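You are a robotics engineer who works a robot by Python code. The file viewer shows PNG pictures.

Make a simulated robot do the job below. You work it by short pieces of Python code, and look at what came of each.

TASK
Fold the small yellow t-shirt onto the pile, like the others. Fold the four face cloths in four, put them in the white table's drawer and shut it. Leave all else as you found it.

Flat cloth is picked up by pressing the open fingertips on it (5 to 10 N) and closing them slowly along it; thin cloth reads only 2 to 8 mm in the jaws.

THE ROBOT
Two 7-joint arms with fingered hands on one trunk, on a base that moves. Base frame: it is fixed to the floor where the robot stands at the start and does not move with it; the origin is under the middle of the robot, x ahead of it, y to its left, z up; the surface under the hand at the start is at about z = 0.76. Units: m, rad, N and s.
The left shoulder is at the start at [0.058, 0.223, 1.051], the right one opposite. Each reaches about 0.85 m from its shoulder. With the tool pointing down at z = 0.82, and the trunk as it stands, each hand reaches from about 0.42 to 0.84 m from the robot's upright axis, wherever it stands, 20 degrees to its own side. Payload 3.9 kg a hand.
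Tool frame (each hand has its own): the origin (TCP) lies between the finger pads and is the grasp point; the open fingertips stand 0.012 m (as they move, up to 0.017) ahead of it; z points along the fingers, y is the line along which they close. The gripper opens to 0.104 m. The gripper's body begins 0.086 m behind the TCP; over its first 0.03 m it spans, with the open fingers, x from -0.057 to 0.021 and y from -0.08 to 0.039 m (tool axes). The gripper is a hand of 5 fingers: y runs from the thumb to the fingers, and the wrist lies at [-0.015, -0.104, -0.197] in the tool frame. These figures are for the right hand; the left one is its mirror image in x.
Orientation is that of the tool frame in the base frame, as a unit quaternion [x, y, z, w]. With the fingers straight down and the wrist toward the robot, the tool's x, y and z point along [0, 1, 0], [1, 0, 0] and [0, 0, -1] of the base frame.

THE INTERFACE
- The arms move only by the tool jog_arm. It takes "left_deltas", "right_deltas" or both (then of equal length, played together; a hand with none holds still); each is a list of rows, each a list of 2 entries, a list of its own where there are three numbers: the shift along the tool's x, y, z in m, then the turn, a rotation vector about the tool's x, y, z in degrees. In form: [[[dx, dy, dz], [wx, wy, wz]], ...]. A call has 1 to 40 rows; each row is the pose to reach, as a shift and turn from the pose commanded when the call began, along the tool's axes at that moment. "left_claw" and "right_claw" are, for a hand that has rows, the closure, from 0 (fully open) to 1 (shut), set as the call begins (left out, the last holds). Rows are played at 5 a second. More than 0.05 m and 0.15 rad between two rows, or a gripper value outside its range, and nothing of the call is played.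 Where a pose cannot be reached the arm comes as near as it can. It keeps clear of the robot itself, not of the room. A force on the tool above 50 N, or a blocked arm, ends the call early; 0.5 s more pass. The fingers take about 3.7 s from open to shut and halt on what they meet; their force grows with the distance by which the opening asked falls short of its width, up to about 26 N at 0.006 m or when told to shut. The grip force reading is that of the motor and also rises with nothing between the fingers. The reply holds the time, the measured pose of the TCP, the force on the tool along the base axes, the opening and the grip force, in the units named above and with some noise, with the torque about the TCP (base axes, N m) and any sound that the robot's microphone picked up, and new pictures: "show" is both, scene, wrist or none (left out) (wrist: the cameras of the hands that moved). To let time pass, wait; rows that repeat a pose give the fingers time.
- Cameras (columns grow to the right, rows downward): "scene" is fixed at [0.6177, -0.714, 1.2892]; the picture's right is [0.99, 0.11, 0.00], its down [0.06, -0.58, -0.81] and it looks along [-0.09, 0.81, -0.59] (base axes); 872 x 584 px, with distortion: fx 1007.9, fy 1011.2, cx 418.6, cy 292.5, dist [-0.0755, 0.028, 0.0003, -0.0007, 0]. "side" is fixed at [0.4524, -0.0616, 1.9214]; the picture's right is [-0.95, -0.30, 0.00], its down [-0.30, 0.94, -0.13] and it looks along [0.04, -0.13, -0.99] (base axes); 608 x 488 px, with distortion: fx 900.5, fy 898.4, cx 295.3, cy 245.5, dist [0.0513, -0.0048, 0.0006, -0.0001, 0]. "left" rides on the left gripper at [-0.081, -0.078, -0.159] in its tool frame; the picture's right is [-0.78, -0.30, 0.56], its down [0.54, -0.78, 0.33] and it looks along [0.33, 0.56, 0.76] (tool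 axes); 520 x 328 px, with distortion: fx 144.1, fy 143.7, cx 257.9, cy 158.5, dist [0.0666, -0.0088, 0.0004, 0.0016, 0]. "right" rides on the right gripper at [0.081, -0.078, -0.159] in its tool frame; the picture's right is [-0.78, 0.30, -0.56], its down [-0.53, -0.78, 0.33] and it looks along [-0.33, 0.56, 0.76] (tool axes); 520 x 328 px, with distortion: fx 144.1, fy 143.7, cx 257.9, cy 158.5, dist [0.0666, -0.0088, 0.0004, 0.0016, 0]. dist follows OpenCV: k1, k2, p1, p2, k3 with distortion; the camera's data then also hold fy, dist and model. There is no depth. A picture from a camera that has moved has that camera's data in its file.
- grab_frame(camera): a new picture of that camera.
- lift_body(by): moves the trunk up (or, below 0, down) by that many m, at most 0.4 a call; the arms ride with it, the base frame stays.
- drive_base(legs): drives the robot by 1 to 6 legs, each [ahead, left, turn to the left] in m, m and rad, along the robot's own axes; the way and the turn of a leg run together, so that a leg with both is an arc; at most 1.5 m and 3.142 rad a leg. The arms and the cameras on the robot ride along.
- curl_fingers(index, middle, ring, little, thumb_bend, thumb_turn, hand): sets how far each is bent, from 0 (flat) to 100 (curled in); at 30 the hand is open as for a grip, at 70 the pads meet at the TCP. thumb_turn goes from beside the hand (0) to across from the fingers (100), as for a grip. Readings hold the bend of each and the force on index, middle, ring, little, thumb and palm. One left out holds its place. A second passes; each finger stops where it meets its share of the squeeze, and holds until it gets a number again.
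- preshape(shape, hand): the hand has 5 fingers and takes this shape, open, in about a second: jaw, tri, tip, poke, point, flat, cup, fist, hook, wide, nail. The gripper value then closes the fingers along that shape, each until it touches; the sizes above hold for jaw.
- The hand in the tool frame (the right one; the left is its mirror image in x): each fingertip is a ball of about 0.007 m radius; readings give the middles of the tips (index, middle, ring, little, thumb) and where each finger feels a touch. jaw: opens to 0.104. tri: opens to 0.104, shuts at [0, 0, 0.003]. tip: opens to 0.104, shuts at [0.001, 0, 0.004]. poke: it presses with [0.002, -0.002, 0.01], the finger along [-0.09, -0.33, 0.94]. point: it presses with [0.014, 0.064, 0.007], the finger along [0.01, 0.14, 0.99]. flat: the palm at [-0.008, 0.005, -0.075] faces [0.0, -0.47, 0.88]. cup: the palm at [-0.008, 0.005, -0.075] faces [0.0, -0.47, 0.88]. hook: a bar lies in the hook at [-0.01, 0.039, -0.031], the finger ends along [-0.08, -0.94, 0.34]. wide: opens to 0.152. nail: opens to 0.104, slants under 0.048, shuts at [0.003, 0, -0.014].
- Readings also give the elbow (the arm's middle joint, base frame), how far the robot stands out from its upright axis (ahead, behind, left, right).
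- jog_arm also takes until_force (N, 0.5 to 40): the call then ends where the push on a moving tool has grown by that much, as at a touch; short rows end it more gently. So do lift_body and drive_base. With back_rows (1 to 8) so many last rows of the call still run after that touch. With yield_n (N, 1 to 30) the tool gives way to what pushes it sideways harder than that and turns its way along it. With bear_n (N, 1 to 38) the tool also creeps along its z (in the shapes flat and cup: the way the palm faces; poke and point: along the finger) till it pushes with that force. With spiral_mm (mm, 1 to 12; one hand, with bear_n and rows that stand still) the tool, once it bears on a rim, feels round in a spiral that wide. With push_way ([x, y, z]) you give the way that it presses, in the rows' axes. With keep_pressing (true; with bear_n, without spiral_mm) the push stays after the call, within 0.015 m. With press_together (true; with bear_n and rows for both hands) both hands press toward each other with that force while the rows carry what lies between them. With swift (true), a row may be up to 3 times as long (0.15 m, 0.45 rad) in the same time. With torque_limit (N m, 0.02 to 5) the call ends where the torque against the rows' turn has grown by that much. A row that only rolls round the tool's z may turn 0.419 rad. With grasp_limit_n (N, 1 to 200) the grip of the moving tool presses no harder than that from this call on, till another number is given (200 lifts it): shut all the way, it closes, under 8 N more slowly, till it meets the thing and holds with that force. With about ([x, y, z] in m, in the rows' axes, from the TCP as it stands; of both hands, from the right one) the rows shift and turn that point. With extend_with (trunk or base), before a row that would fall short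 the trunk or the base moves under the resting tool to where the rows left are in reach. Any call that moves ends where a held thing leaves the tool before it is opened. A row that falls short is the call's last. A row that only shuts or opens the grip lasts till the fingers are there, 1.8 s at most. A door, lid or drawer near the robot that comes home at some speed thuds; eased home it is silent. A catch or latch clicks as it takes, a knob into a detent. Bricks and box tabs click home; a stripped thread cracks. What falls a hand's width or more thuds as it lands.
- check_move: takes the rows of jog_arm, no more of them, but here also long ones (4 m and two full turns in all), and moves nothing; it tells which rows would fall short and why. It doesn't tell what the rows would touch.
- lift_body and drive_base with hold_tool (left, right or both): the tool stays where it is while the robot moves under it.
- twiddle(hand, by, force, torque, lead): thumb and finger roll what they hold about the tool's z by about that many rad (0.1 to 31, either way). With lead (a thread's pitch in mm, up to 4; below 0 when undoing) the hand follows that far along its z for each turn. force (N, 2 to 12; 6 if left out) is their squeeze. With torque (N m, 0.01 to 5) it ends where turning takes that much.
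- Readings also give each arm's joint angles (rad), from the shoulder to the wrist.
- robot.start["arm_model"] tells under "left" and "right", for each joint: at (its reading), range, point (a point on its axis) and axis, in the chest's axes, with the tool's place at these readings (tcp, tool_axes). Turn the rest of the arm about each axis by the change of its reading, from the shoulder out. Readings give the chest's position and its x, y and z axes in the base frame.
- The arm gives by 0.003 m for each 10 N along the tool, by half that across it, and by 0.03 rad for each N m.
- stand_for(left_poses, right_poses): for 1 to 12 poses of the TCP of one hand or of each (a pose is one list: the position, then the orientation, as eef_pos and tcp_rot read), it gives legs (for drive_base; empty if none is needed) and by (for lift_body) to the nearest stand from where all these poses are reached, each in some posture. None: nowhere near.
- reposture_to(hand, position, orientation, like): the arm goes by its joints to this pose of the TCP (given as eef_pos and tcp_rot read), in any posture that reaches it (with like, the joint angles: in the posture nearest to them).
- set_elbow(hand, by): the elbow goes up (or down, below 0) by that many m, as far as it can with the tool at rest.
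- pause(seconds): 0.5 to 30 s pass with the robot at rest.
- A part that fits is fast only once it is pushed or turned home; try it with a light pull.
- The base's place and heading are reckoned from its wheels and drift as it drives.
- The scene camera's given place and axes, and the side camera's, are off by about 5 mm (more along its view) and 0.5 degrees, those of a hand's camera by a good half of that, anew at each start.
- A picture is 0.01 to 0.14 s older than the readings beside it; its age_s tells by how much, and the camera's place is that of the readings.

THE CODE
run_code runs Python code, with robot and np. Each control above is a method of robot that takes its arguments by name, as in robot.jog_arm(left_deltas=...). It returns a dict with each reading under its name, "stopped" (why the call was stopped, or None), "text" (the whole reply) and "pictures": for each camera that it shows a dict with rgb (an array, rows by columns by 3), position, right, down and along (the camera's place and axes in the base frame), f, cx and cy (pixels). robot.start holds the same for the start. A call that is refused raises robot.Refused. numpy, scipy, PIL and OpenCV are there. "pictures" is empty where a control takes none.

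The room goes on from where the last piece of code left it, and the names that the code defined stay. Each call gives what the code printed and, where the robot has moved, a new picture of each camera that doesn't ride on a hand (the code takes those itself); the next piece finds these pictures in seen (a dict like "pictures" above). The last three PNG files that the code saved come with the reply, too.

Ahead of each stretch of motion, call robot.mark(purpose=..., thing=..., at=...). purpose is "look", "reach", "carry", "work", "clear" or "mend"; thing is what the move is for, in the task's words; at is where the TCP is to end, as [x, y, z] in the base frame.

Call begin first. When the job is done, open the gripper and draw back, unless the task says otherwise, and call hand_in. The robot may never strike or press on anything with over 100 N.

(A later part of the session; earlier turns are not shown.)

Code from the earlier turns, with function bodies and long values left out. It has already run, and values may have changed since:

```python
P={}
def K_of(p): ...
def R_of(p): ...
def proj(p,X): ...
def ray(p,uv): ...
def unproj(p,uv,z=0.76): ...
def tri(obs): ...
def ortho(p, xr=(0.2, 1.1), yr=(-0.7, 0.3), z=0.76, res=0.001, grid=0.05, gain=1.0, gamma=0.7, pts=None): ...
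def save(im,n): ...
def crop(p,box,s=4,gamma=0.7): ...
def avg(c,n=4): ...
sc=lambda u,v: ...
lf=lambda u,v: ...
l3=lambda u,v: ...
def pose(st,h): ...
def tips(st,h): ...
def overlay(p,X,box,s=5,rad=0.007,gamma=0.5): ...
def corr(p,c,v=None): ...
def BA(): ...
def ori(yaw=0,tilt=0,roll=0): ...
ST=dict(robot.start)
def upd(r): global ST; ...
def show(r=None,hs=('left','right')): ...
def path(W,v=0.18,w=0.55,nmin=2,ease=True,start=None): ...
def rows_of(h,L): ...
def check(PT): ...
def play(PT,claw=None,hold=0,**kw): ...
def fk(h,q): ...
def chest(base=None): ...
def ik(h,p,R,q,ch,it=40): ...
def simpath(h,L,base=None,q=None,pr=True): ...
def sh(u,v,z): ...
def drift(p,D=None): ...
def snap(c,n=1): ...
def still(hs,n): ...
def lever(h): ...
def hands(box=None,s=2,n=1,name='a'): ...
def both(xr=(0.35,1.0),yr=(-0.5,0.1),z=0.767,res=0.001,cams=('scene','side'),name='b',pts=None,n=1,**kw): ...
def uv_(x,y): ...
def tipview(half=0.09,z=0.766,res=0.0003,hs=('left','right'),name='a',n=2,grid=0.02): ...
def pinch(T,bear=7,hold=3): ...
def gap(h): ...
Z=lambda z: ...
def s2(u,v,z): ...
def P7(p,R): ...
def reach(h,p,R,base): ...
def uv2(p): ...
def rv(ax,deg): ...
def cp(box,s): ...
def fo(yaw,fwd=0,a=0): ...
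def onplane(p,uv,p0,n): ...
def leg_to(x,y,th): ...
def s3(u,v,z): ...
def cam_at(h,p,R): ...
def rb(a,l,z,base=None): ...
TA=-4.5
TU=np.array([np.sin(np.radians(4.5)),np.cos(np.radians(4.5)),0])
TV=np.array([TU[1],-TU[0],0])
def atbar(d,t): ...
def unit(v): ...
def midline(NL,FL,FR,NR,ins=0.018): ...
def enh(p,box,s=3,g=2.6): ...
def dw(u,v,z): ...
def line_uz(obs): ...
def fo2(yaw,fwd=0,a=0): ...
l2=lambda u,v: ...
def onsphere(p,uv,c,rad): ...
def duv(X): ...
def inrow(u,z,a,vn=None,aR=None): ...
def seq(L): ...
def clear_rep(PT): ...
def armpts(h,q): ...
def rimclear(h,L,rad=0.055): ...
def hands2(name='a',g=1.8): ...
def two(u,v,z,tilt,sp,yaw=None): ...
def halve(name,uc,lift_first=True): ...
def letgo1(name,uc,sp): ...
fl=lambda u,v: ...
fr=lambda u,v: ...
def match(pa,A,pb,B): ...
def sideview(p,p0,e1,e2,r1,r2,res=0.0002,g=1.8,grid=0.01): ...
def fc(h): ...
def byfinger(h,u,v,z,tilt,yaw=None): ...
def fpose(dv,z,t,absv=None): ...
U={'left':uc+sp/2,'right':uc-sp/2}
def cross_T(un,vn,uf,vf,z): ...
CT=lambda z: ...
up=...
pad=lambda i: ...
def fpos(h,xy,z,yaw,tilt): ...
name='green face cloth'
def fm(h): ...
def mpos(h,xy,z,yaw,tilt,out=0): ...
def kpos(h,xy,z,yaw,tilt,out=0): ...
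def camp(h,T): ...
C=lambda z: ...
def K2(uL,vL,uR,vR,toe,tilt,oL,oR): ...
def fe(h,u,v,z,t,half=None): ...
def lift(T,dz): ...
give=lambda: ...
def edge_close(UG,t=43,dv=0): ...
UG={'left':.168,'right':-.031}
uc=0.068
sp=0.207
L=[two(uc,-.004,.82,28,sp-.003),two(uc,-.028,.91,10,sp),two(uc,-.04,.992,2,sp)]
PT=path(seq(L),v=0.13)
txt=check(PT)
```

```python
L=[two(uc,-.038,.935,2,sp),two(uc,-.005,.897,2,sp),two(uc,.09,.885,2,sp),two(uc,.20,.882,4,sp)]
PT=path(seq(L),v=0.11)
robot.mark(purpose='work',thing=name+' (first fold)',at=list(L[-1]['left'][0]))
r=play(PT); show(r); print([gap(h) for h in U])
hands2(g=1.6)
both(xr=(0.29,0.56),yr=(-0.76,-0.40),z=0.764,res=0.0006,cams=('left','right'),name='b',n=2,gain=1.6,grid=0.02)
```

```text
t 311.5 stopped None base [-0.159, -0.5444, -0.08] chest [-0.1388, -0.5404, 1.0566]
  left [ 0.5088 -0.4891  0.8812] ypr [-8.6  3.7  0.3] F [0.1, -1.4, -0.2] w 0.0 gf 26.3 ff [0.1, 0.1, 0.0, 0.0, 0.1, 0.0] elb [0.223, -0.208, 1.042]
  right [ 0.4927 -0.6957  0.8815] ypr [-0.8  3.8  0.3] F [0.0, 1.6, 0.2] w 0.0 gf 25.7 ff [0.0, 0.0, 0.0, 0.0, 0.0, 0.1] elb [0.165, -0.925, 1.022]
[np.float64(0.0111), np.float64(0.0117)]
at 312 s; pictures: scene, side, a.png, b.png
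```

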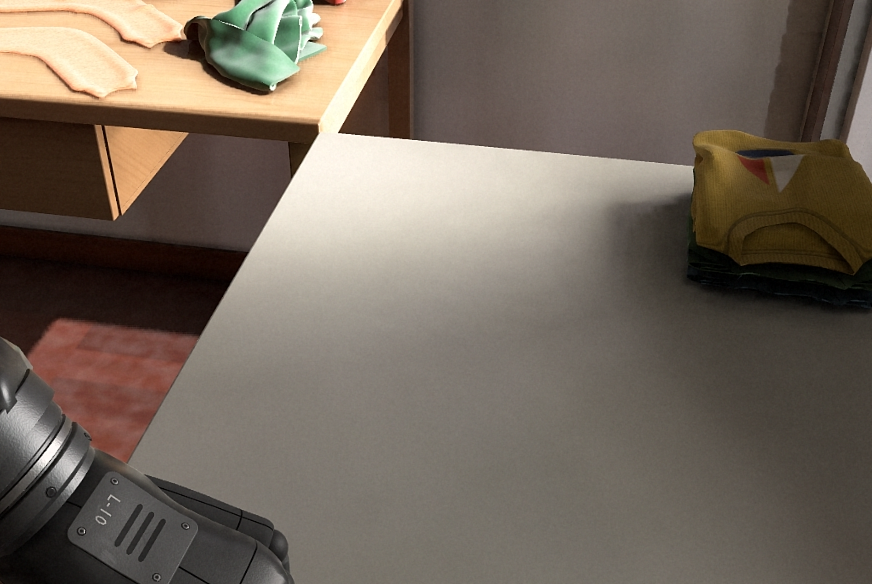

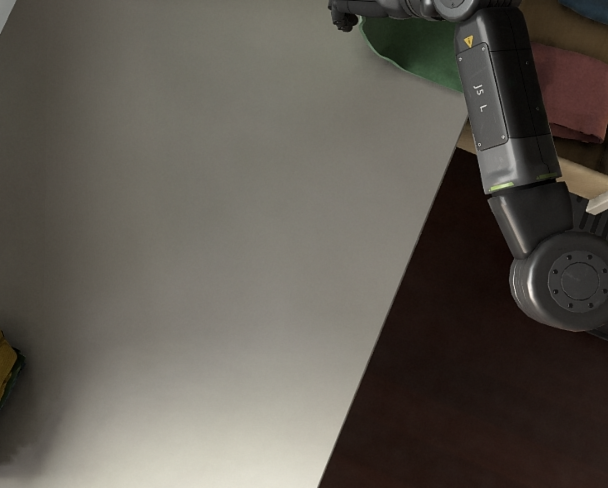

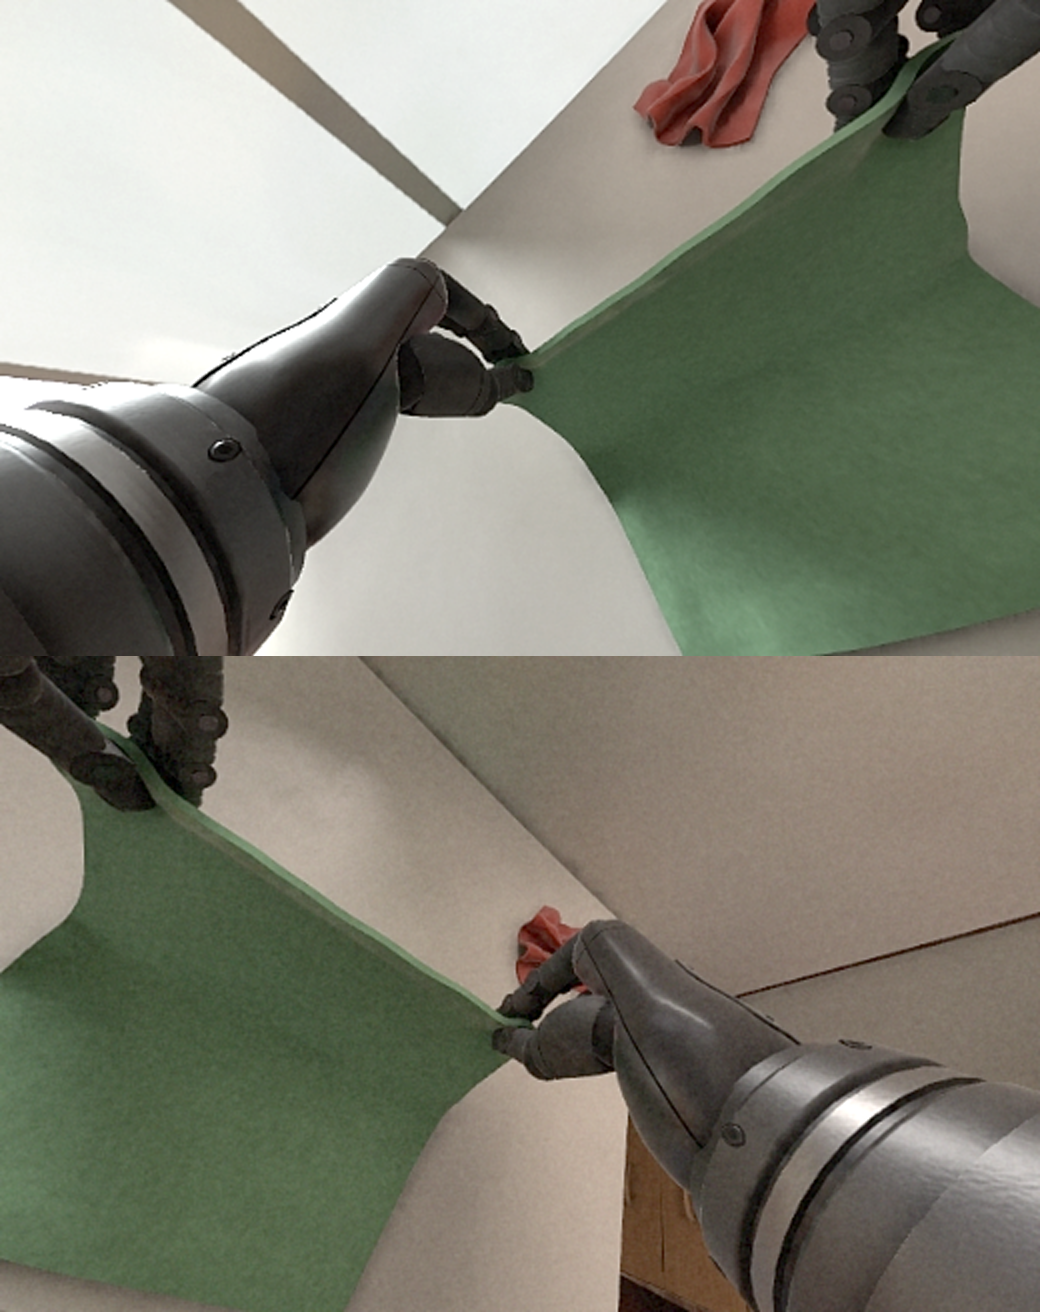

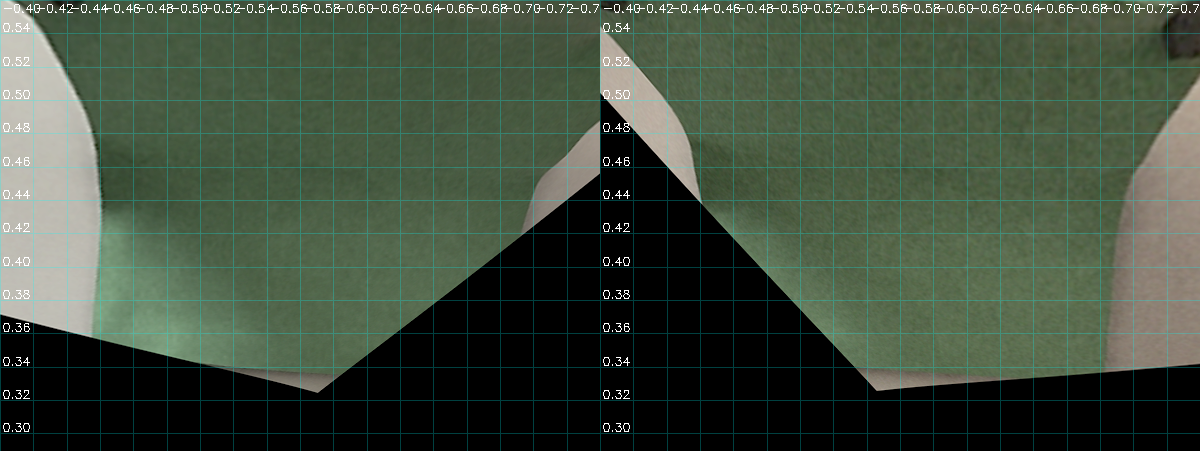

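```python
L=[two(uc,.172,.870,9,sp),two(uc,.132,.849,16,sp),two(uc,.094,.818,23,sp)]
robot.mark(purpose='work',thing=name+' (first fold)',at=list(two(uc,.056,.784,30,sp)['left'][0]))
r=play(path(seq(L),v=0.09)); show(r); print([gap(h) for h in U])
hands2(g=1.6)
def uvmap(p,ur,vr,z,res=0.0005,g=1.6,grid=0.02):
    return sideview(p,dw(0,0,z),-TU,TV,(-ur[1],-ur[0]),vr,res=res,g=g,grid=grid)
def uvboth(ur,vr,z,res=0.0005,g=1.6,n=2,name='b',cams=('left','right')):
    ims=[]
    for c in cams:
        P[c]=snap(c,n); ims.append(uvmap(P[c],ur,vr,z,res,g))
    save(np.vstack(ims),name)
uvboth((-.09,.23),(-.01,.15),0.764,res=0.0003)
```

```text
t 314.0 stopped None base [-0.159, -0.5444, -0.08] chest [-0.1402, -0.5402, 1.0571]
  left [ 0.4033 -0.4814  0.8183] ypr [-8.4 23.3 -0.4] F [0.6, -1.2, 0.4] w 0.0 gf 26.4 ff [0.0, 0.0, 0.1, 0.0, 0.0, 0.0] elb [0.181, -0.142, 0.983]
  right [ 0.3869 -0.6881  0.8181] ypr [-0.2 22.7 -0.1] F [0.4, 1.4, 0.6] w 0.0 gf 25.8 ff [0.0, 0.0, 0.0, 0.0, 0.0, 0.0] elb [0.106, -0.986, 0.963]
[np.float64(0.0111), np.float64(0.0124)]
at 314 s; pictures: scene, side, a.png, b.png
```

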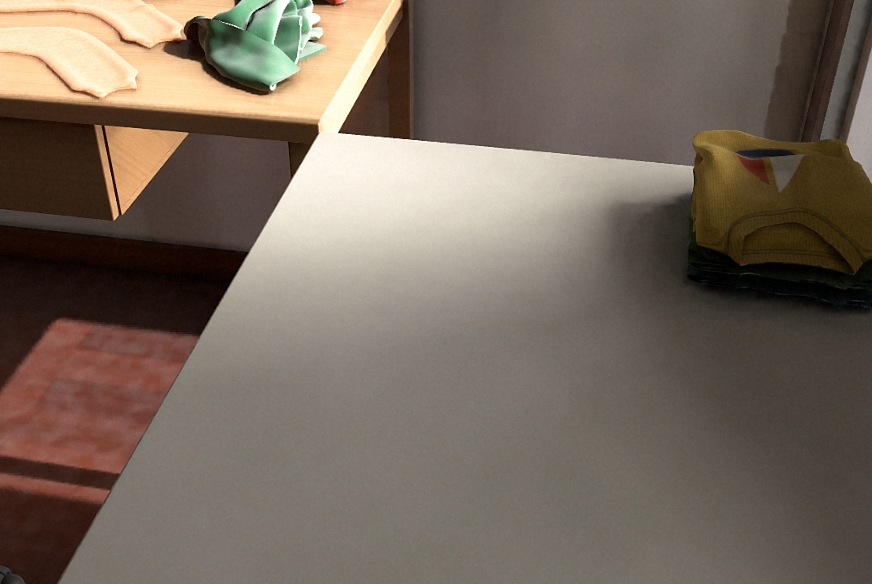

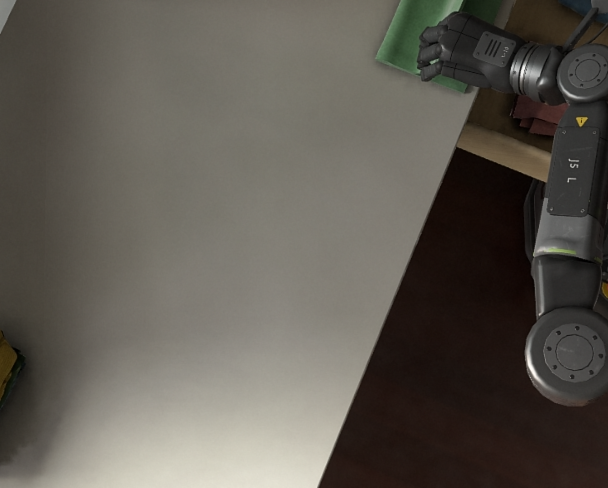

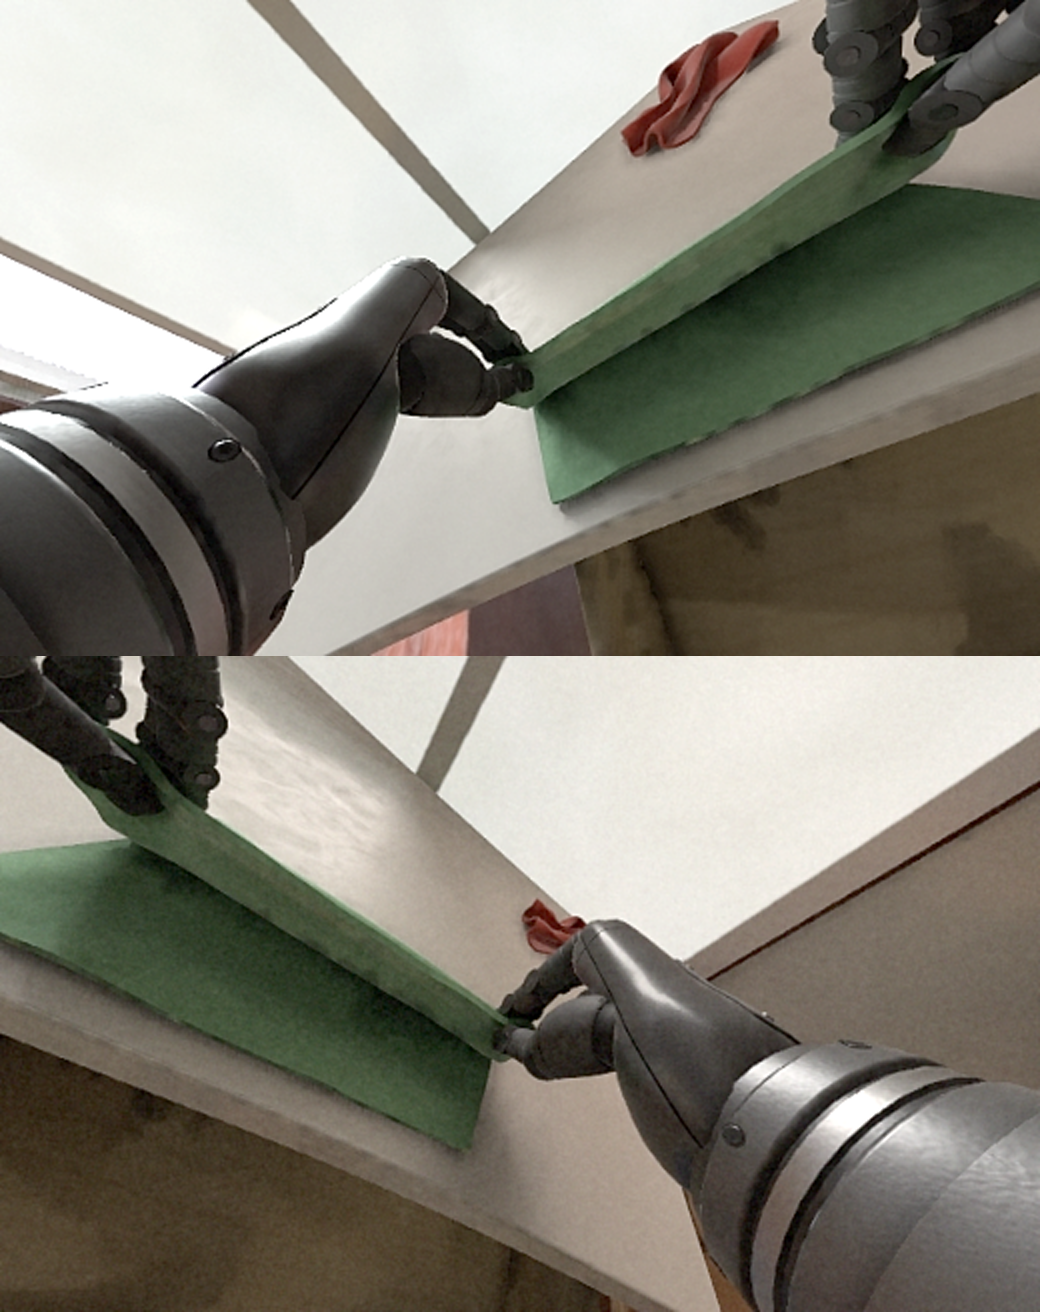

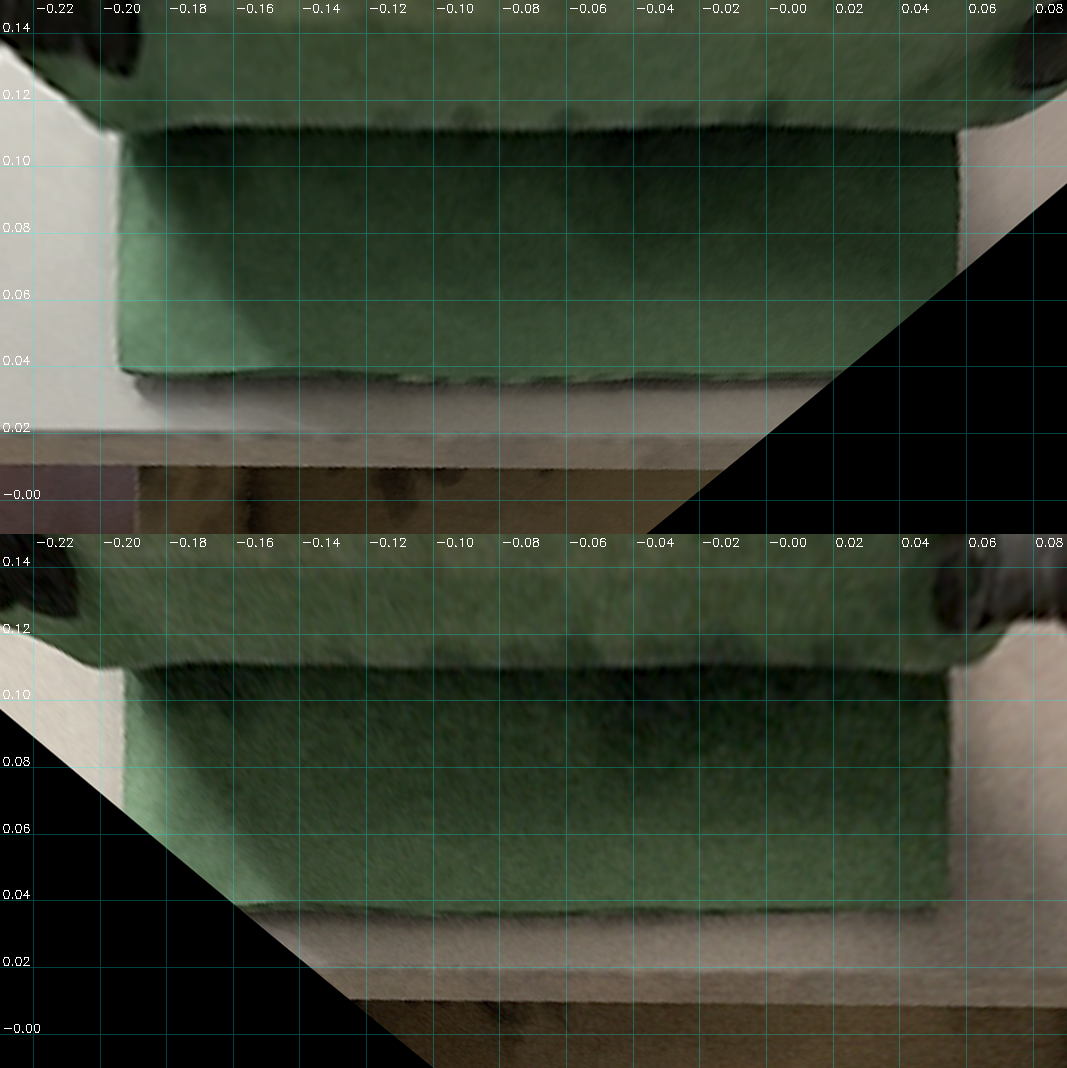

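```python
uc=0.068
r=play(path(seq([two(uc,.071,.798,27,sp),two(uc,.056,.785,30,sp)]),v=0.06))
robot.mark(purpose='clear',thing=name,at=list(dw(uc+.065,.14,.85)))
r=play(path(seq([two(uc,.050,.792,28,sp)]),nmin=4,ease=False),claw=0.74)
e={'left':(dw(uc+.065,.13,.855),ori(TA-42,4)),'right':(dw(uc-.065,.06,.855),ori(TA+42,4))}
PT=path(seq([two(uc,.042,.814,23,sp),e]),v=0.12); print(check(PT))
r=play(PT,claw=0.67); show(r)
hands2(g=1.6)
uvboth((-.09,.23),(0.0,.20),0.769,res=0.0003,n=3)
```

```text
every row is in reach
t 320.0 stopped None base [-0.159, -0.5444, -0.08] chest [-0.14, -0.5404, 1.0576]
  left [ 0.4355 -0.522   0.8556] ypr [-46.7   4.   -0.2] F [0.1, 0.2, 0.0] w 0.0352 gf 0.0 ff [0.1, 0.0, 0.0, 0.0, 0.1, 0.1] elb [0.205, -0.167, 1.052]
  right [ 0.3563 -0.6454  0.8546] ypr [38.   4.1 -0. ] F [0.0, 0.0, 0.2] w 0.0352 gf 0.0 ff [0.1, 0.0, 0.0, 0.0, 0.0, 0.0] elb [0.117, -0.99, 1.026]
at 320 s; pictures: scene, side, a.png, b.png
```

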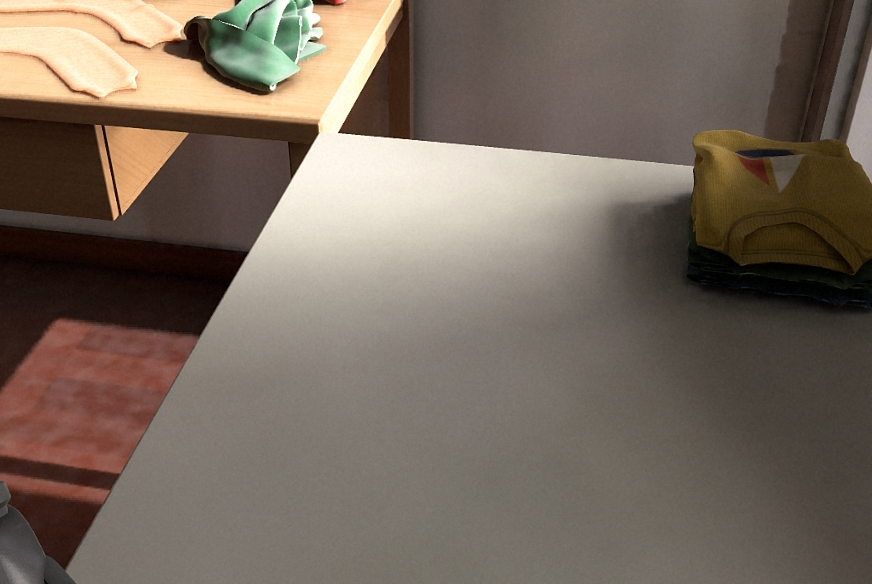

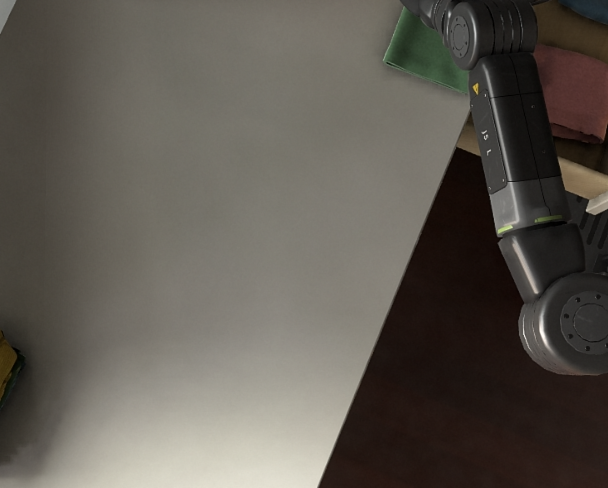

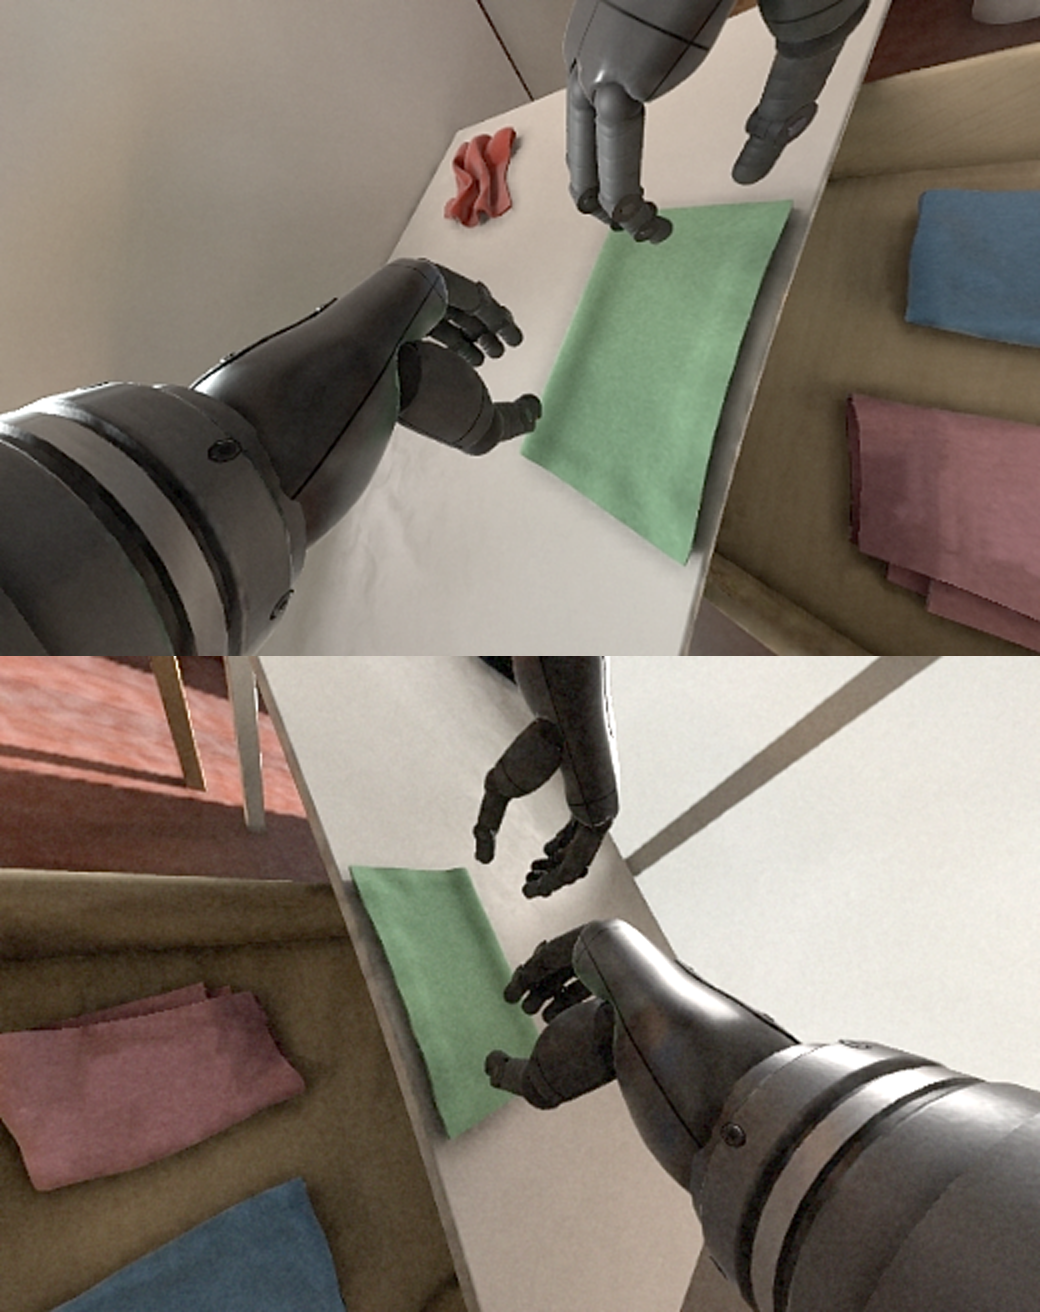

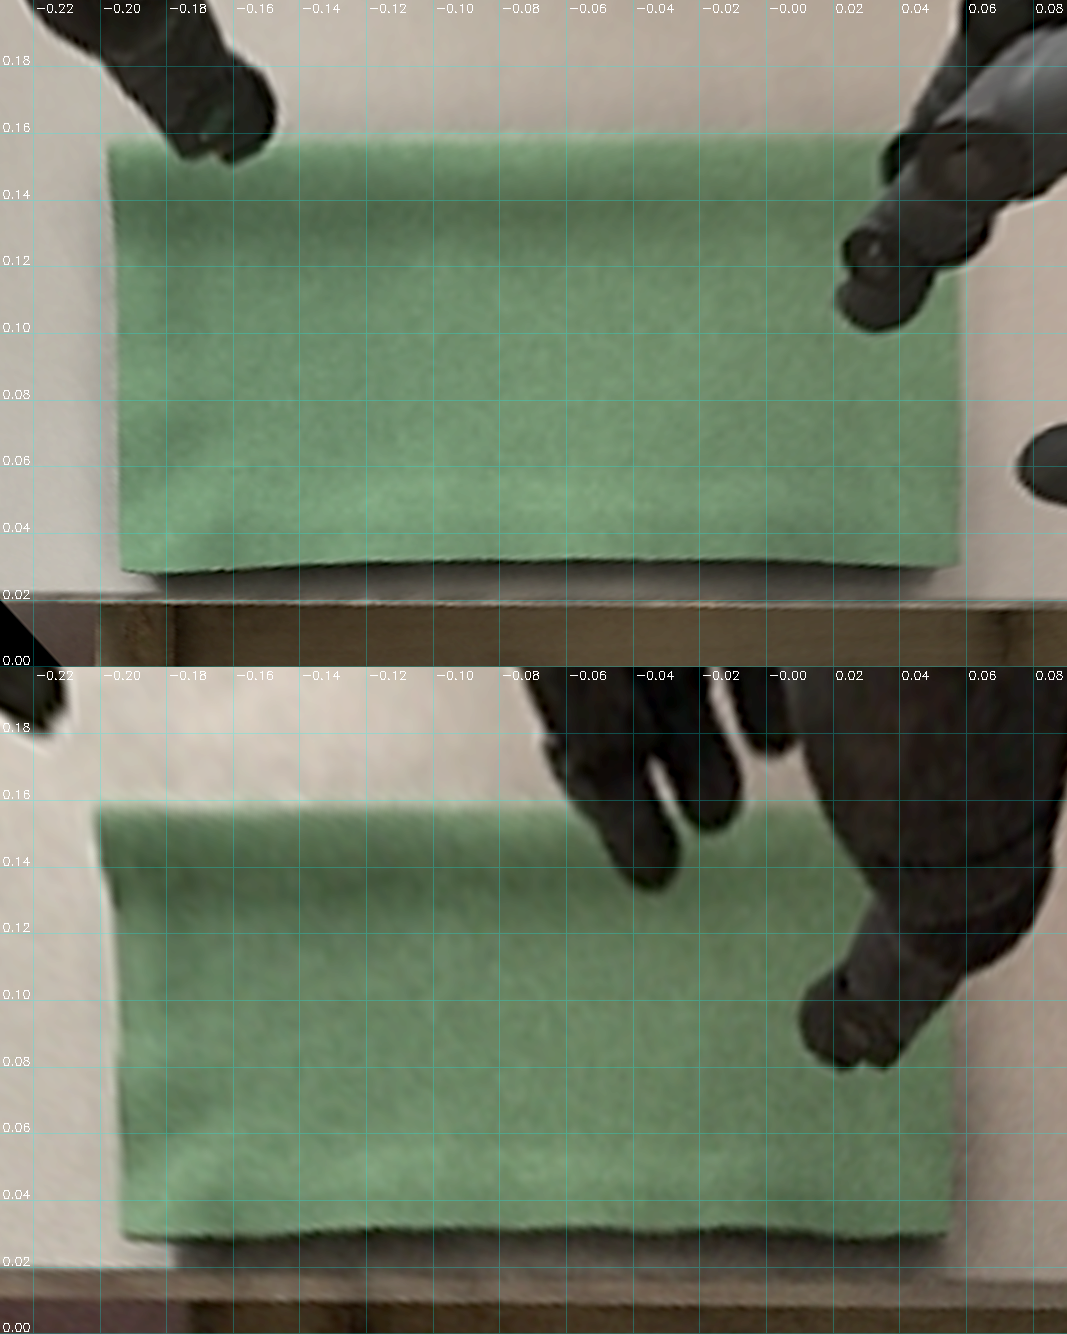

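```python
CT=lambda z:cross_T(.0705,.051,.0715,.139,z)
SP=0.088; vN=-0.155
Lp=[CT(.797),CT(.777),CT(.895),inrow(.18,.897,6,vn=-.07),inrow(.275,.875,12,vn=-.135),inrow(.297,.835,15),inrow(.297,.79,15),inrow(.23,.755,20),inrow(.16,.735,22),inrow(.10,.715,22),inrow(.068,.684,20),inrow(.047,.656,16),inrow(.03,.69,10),inrow(0,.8,0)]
for h in U:
    q,w=simpath(h,seq(Lp)[h],pr=False); print(h,w,[x[0] for x in rimclear(h,seq(Lp)[h])])
PT=path(seq(Lp)); txt=check(PT); print(txt); print(clear_rep(PT))
m={'left':(dw(uc+.025,.142,.83),ori(TA-72,0)),'right':(dw(uc-.022,.05,.83),ori(TA+72,0))}
PT=path(seq([m,CT(.797)])); t2=check(PT); print(t2)
if 'every' in txt and 'every' in t2:
    robot.mark(purpose='reach',thing=name,at=list(CT(.777)['left'][0]))
    r=play(PT); show(r)
    r=pinch(CT(.777)); print([gap(h) for h in U])
    if min(gap(h) for h in U)>0.008:
        cur={h:pose(ST,h) for h in U}
        robot.mark(purpose='work',thing=name+' (second fold)',at=list(up(.89)['left'][0]))
        r=play(path(seq([up(.82),up(.892)]),v=0.08)); show(r); print([gap(h) for h in U])
    hands2()
```

```text
left 4.583423263664714e-16 [0.178, 0.162, 0.245, 0.242, 0.23, 0.199, 0.157, 0.125, 0.107, 0.089, 0.064, 0.042, 0.064, 0.152]
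right 8.349656094837278e-13 [0.142, 0.123, 0.238, 0.237, 0.223, 0.189, 0.146, 0.103, 0.082, 0.064, 0.042, 0.028, 0.063, 0.178]
every row is in reach
0.068
every row is in reach
t 322.4 stopped None base [-0.159, -0.5444, -0.08] chest [-0.1392, -0.5406, 1.0574]
  left [ 0.4403 -0.5847  0.7959] ypr [-91.6  -0.6   0.2] F [0.2, 0.0, 0.1] w 0.0352 gf 0.1 ff [0.0, 0.1, 0.1, 0.0, 0.1, 0.1] elb [0.236, -0.273, 1.004]
  right [ 0.3522 -0.5792  0.7964] ypr [83.9 -0.6  0.2] F [0.0, -0.1, 0.2] w 0.0352 gf 0.0 ff [0.1, 0.0, 0.0, 0.1, 0.0, 0.1] elb [0.163, -0.918, 0.991]
t 324.4 stopped None base [-0.159, -0.5444, -0.08] chest [-0.1412, -0.5406, 1.0574]
  left [ 0.4403 -0.5842  0.7762] ypr [-91.9  -0.6  -0.2] F [0.6, 1.4, 8.1] w 0.0318 gf 0.1 ff [0.0, 0.0, 0.0, 0.0, 0.1, 0.1] elb [0.235, -0.278, 0.991]
  right [ 0.3527 -0.5777  0.7769] ypr [84.3 -0.6 -0.1] F [-0.9, -2.2, 8.9] w 0.0328 gf 0.1 ff [0.0, 0.0, 0.0, 0.1, 0.0, 0.0] elb [0.162, -0.914, 0.979]
[array([-0.005,  0.011, -0.002]), array([ 0.003, -0.001,  0.001])]
t 327.8 stopped None base [-0.159, -0.5444, -0.08] chest [-0.1408, -0.5404, 1.0575]
  left [ 0.4405 -0.585   0.7771] ypr [-91.9  -0.7  -0.4] F [0.6, -0.3, 7.3] w 0.0 gf 25.9 ff [0.0, 0.0, 0.0, 0.1, 0.0, 0.1] elb [0.235, -0.279, 0.992]
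  right [ 0.3529 -0.5772  0.7779] ypr [84.4 -0.6 -0.3] F [-0.1, 0.7, 6.6] w 0.0 gf 25.9 ff [0.0, 0.0, 0.0, 0.0, 0.0, 0.0] elb [0.163, -0.914, 0.98]
[np.float64(0.0156), np.float64(0.017)]
t 330.5 stopped None base [-0.159, -0.5444, -0.08] chest [-0.1392, -0.5406, 1.0575]
  left [ 0.44   -0.5841  0.8882] ypr [-92.   -0.9  -0.4] F [-0.3, -0.1, -0.2] w 0.0 gf 26.1 ff [0.1, 0.0, 0.1, 0.0, 0.0, 0.0] elb [0.24, -0.275, 1.049]
  right [ 0.353  -0.5775  0.8891] ypr [84.3 -0.9 -0. ] F [0.8, 0.3, -0.1] w 0.0 gf 26.4 ff [0.0, 0.1, 0.1, 0.1, 0.0, 0.0] elb [0.171, -0.914, 1.035]
[np.float64(0.0153), np.float64(0.017)]
at 332 s; pictures: scene, side, a.png
```

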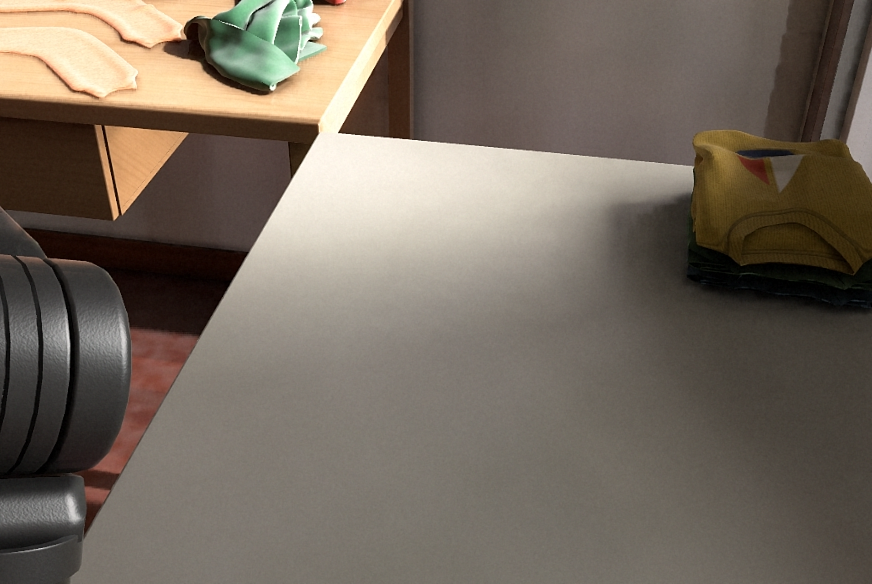

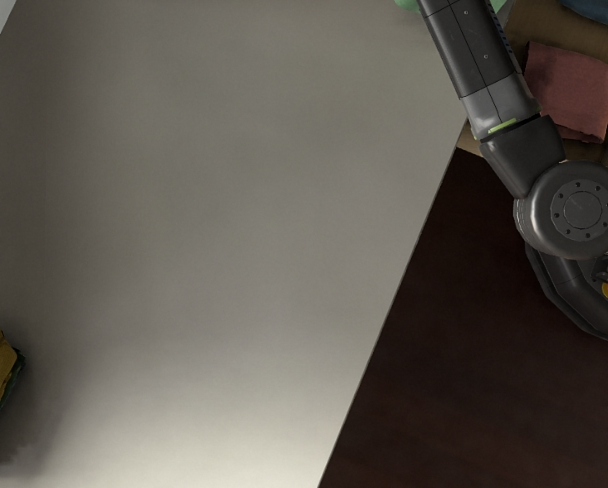

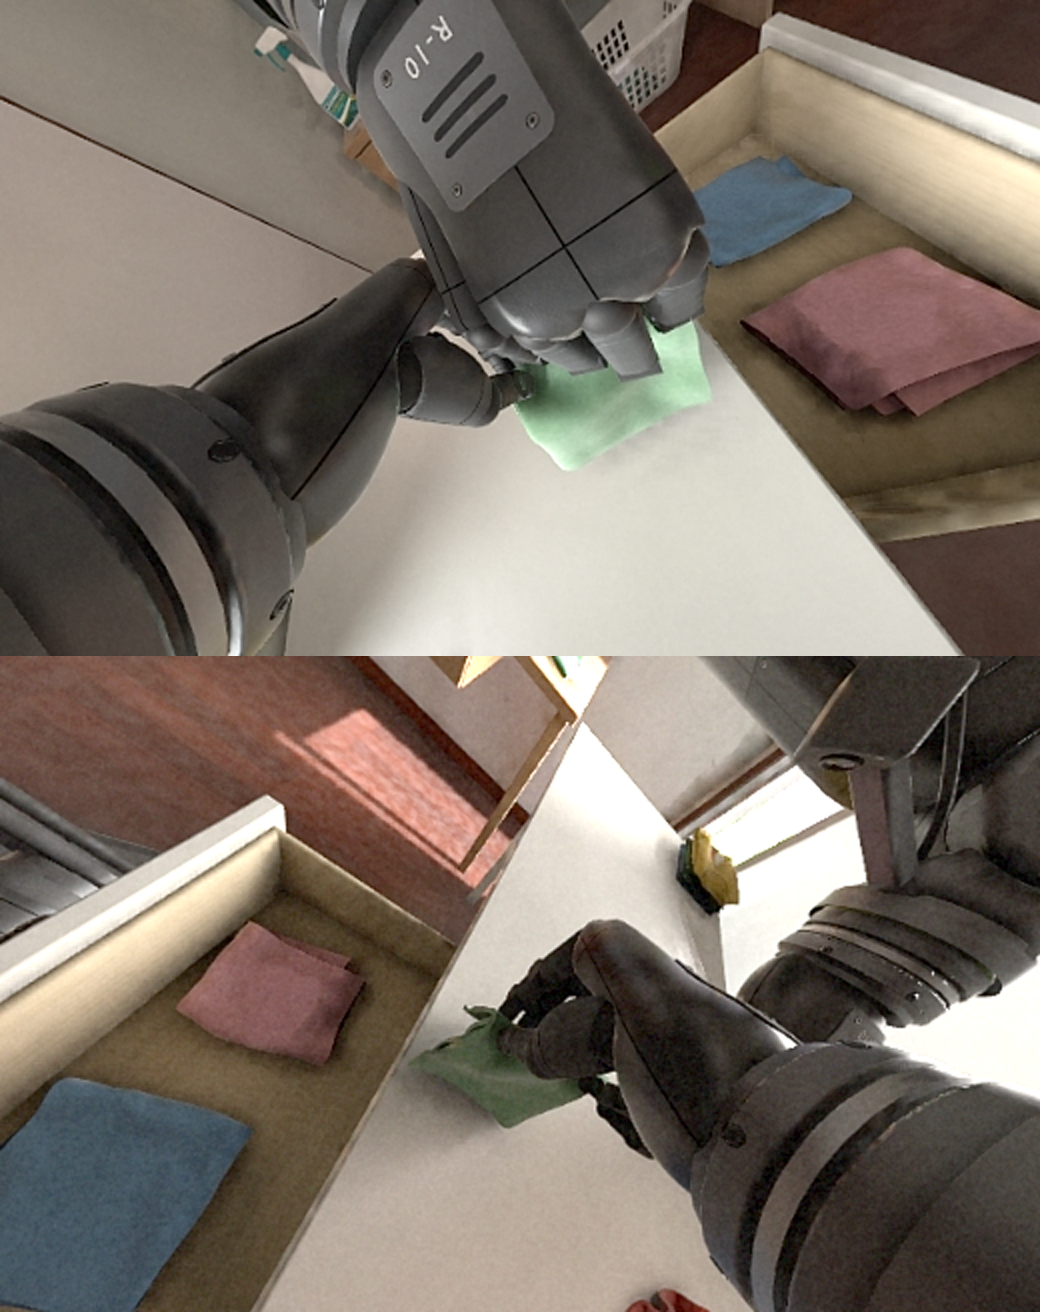

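```python
for a,b in[((371,160),(162.5,203.5)),((454,124),(89,176))]:
    X,e=tri([(P['left'],np.array(a,float)),(P['right'],np.array(b,float))]); print(duv(X),e)
SP=float(np.linalg.norm(pose(ST,'left')[0]-pose(ST,'right')[0]))+.0005; print(SP)
L=[inrow(.115,.897,2,vn=.0),inrow(.195,.897,6,vn=-.075),inrow(.278,.875,12,vn=-.138),inrow(.299,.835,15),inrow(.299,.79,15)]
PT=path(seq(L),v=0.14)
robot.mark(purpose='carry',thing=name,at=list(L[-1]['left'][0]))
r=play(PT); show(r); print([gap(h) for h in U])
hands2()
```

```text
[[ 0.034 -0.031  0.626]] [array([-0.2,  0. ]), array([-0.1, -0.2])]
[[ 0.034 -0.168  0.63 ]] [array([-2.1,  0.4]), array([-0.7, -1. ])]
0.08775462738445454
t 336.3 stopped None base [-0.159, -0.5444, -0.08] chest [-0.1407, -0.5382, 1.0578]
  left [ 0.2515 -0.3404  0.7894] ypr [-92.5 -14.8   0.6] F [-0.3, 0.5, -0.2] w 0.0 gf 25.4 ff [0.0, 0.1, 0.0, 0.0, 0.0, 0.1] elb [0.091, -0.045, 1.028]
  right [ 0.1659 -0.3334  0.7897] ypr [83.5 15.   0.7] F [0.4, 0.0, 0.3] w 0.0 gf 25.8 ff [0.0, 0.0, 0.1, 0.0, 0.0, 0.0] elb [0.191, -0.79, 0.953]
[np.float64(0.0153), np.float64(0.017)]
at 337 s; pictures: scene, side, a.png
```

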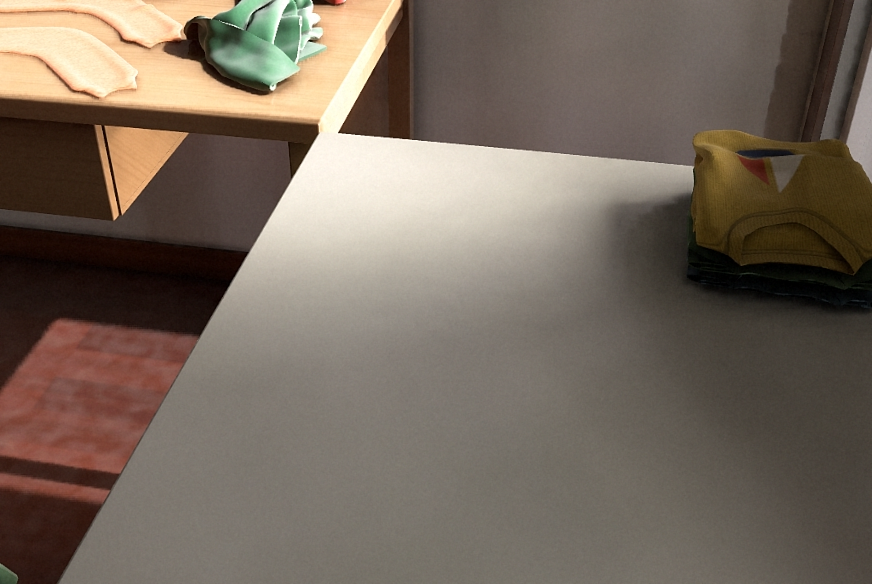

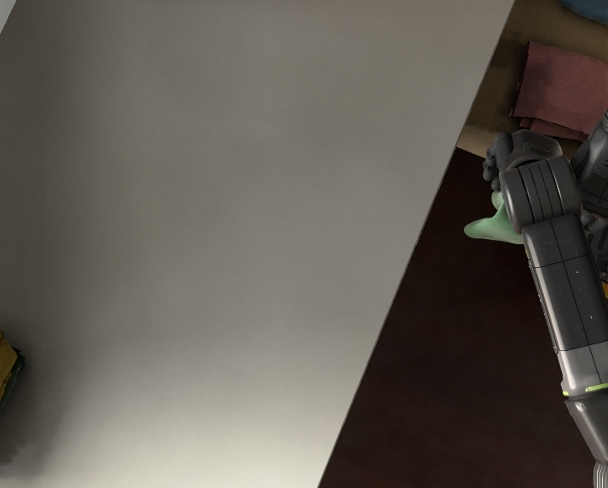

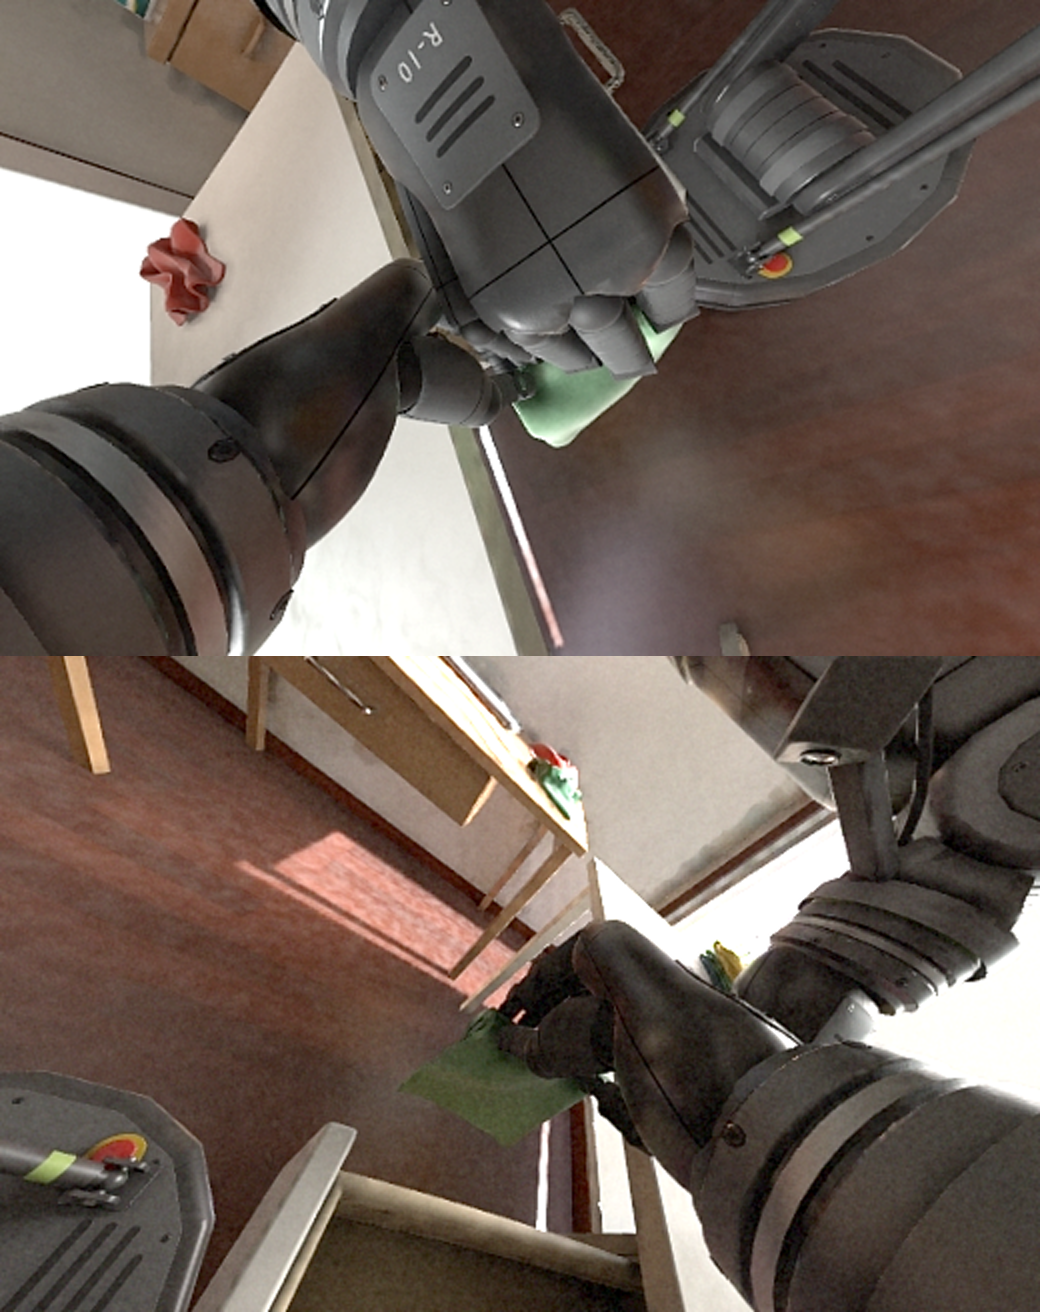

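```python
vN=-0.151
L=[inrow(.23,.755,20),inrow(.16,.735,22),inrow(.10,.712,22),inrow(.068,.681,20),inrow(.045,.653,16)]
robot.mark(purpose='carry',thing=name+' (into the drawer)',at=list(L[-1]['left'][0]))
r=play(path(seq(L),v=0.09)); show(r); print([gap(h) for h in U])
hands2(g=2.2)
```

```text
t 341.2 stopped None base [-0.159, -0.5444, -0.08] chest [-0.1407, -0.5409, 1.0574]
  left [ 0.2349 -0.5971  0.6526] ypr [-92.4 -16.1   0.7] F [-2.7, 0.0, 0.2] w 0.0 gf 26.1 ff [0.0, 0.1, 0.0, 0.0, 0.0, 0.0] elb [0.2131, -0.256, 0.931]
  right [ 0.1479 -0.5889  0.6539] ypr [83.1 16.2  0.5] F [3.3, 0.8, 1.5] w 0.0 gf 25.5 ff [0.0, 0.0, 0.0, 0.1, 0.0, 0.0] elb [0.098, -0.998, 0.975]
[np.float64(0.015), np.float64(0.016)]
at 341 s; pictures: scene, side, a.png
```

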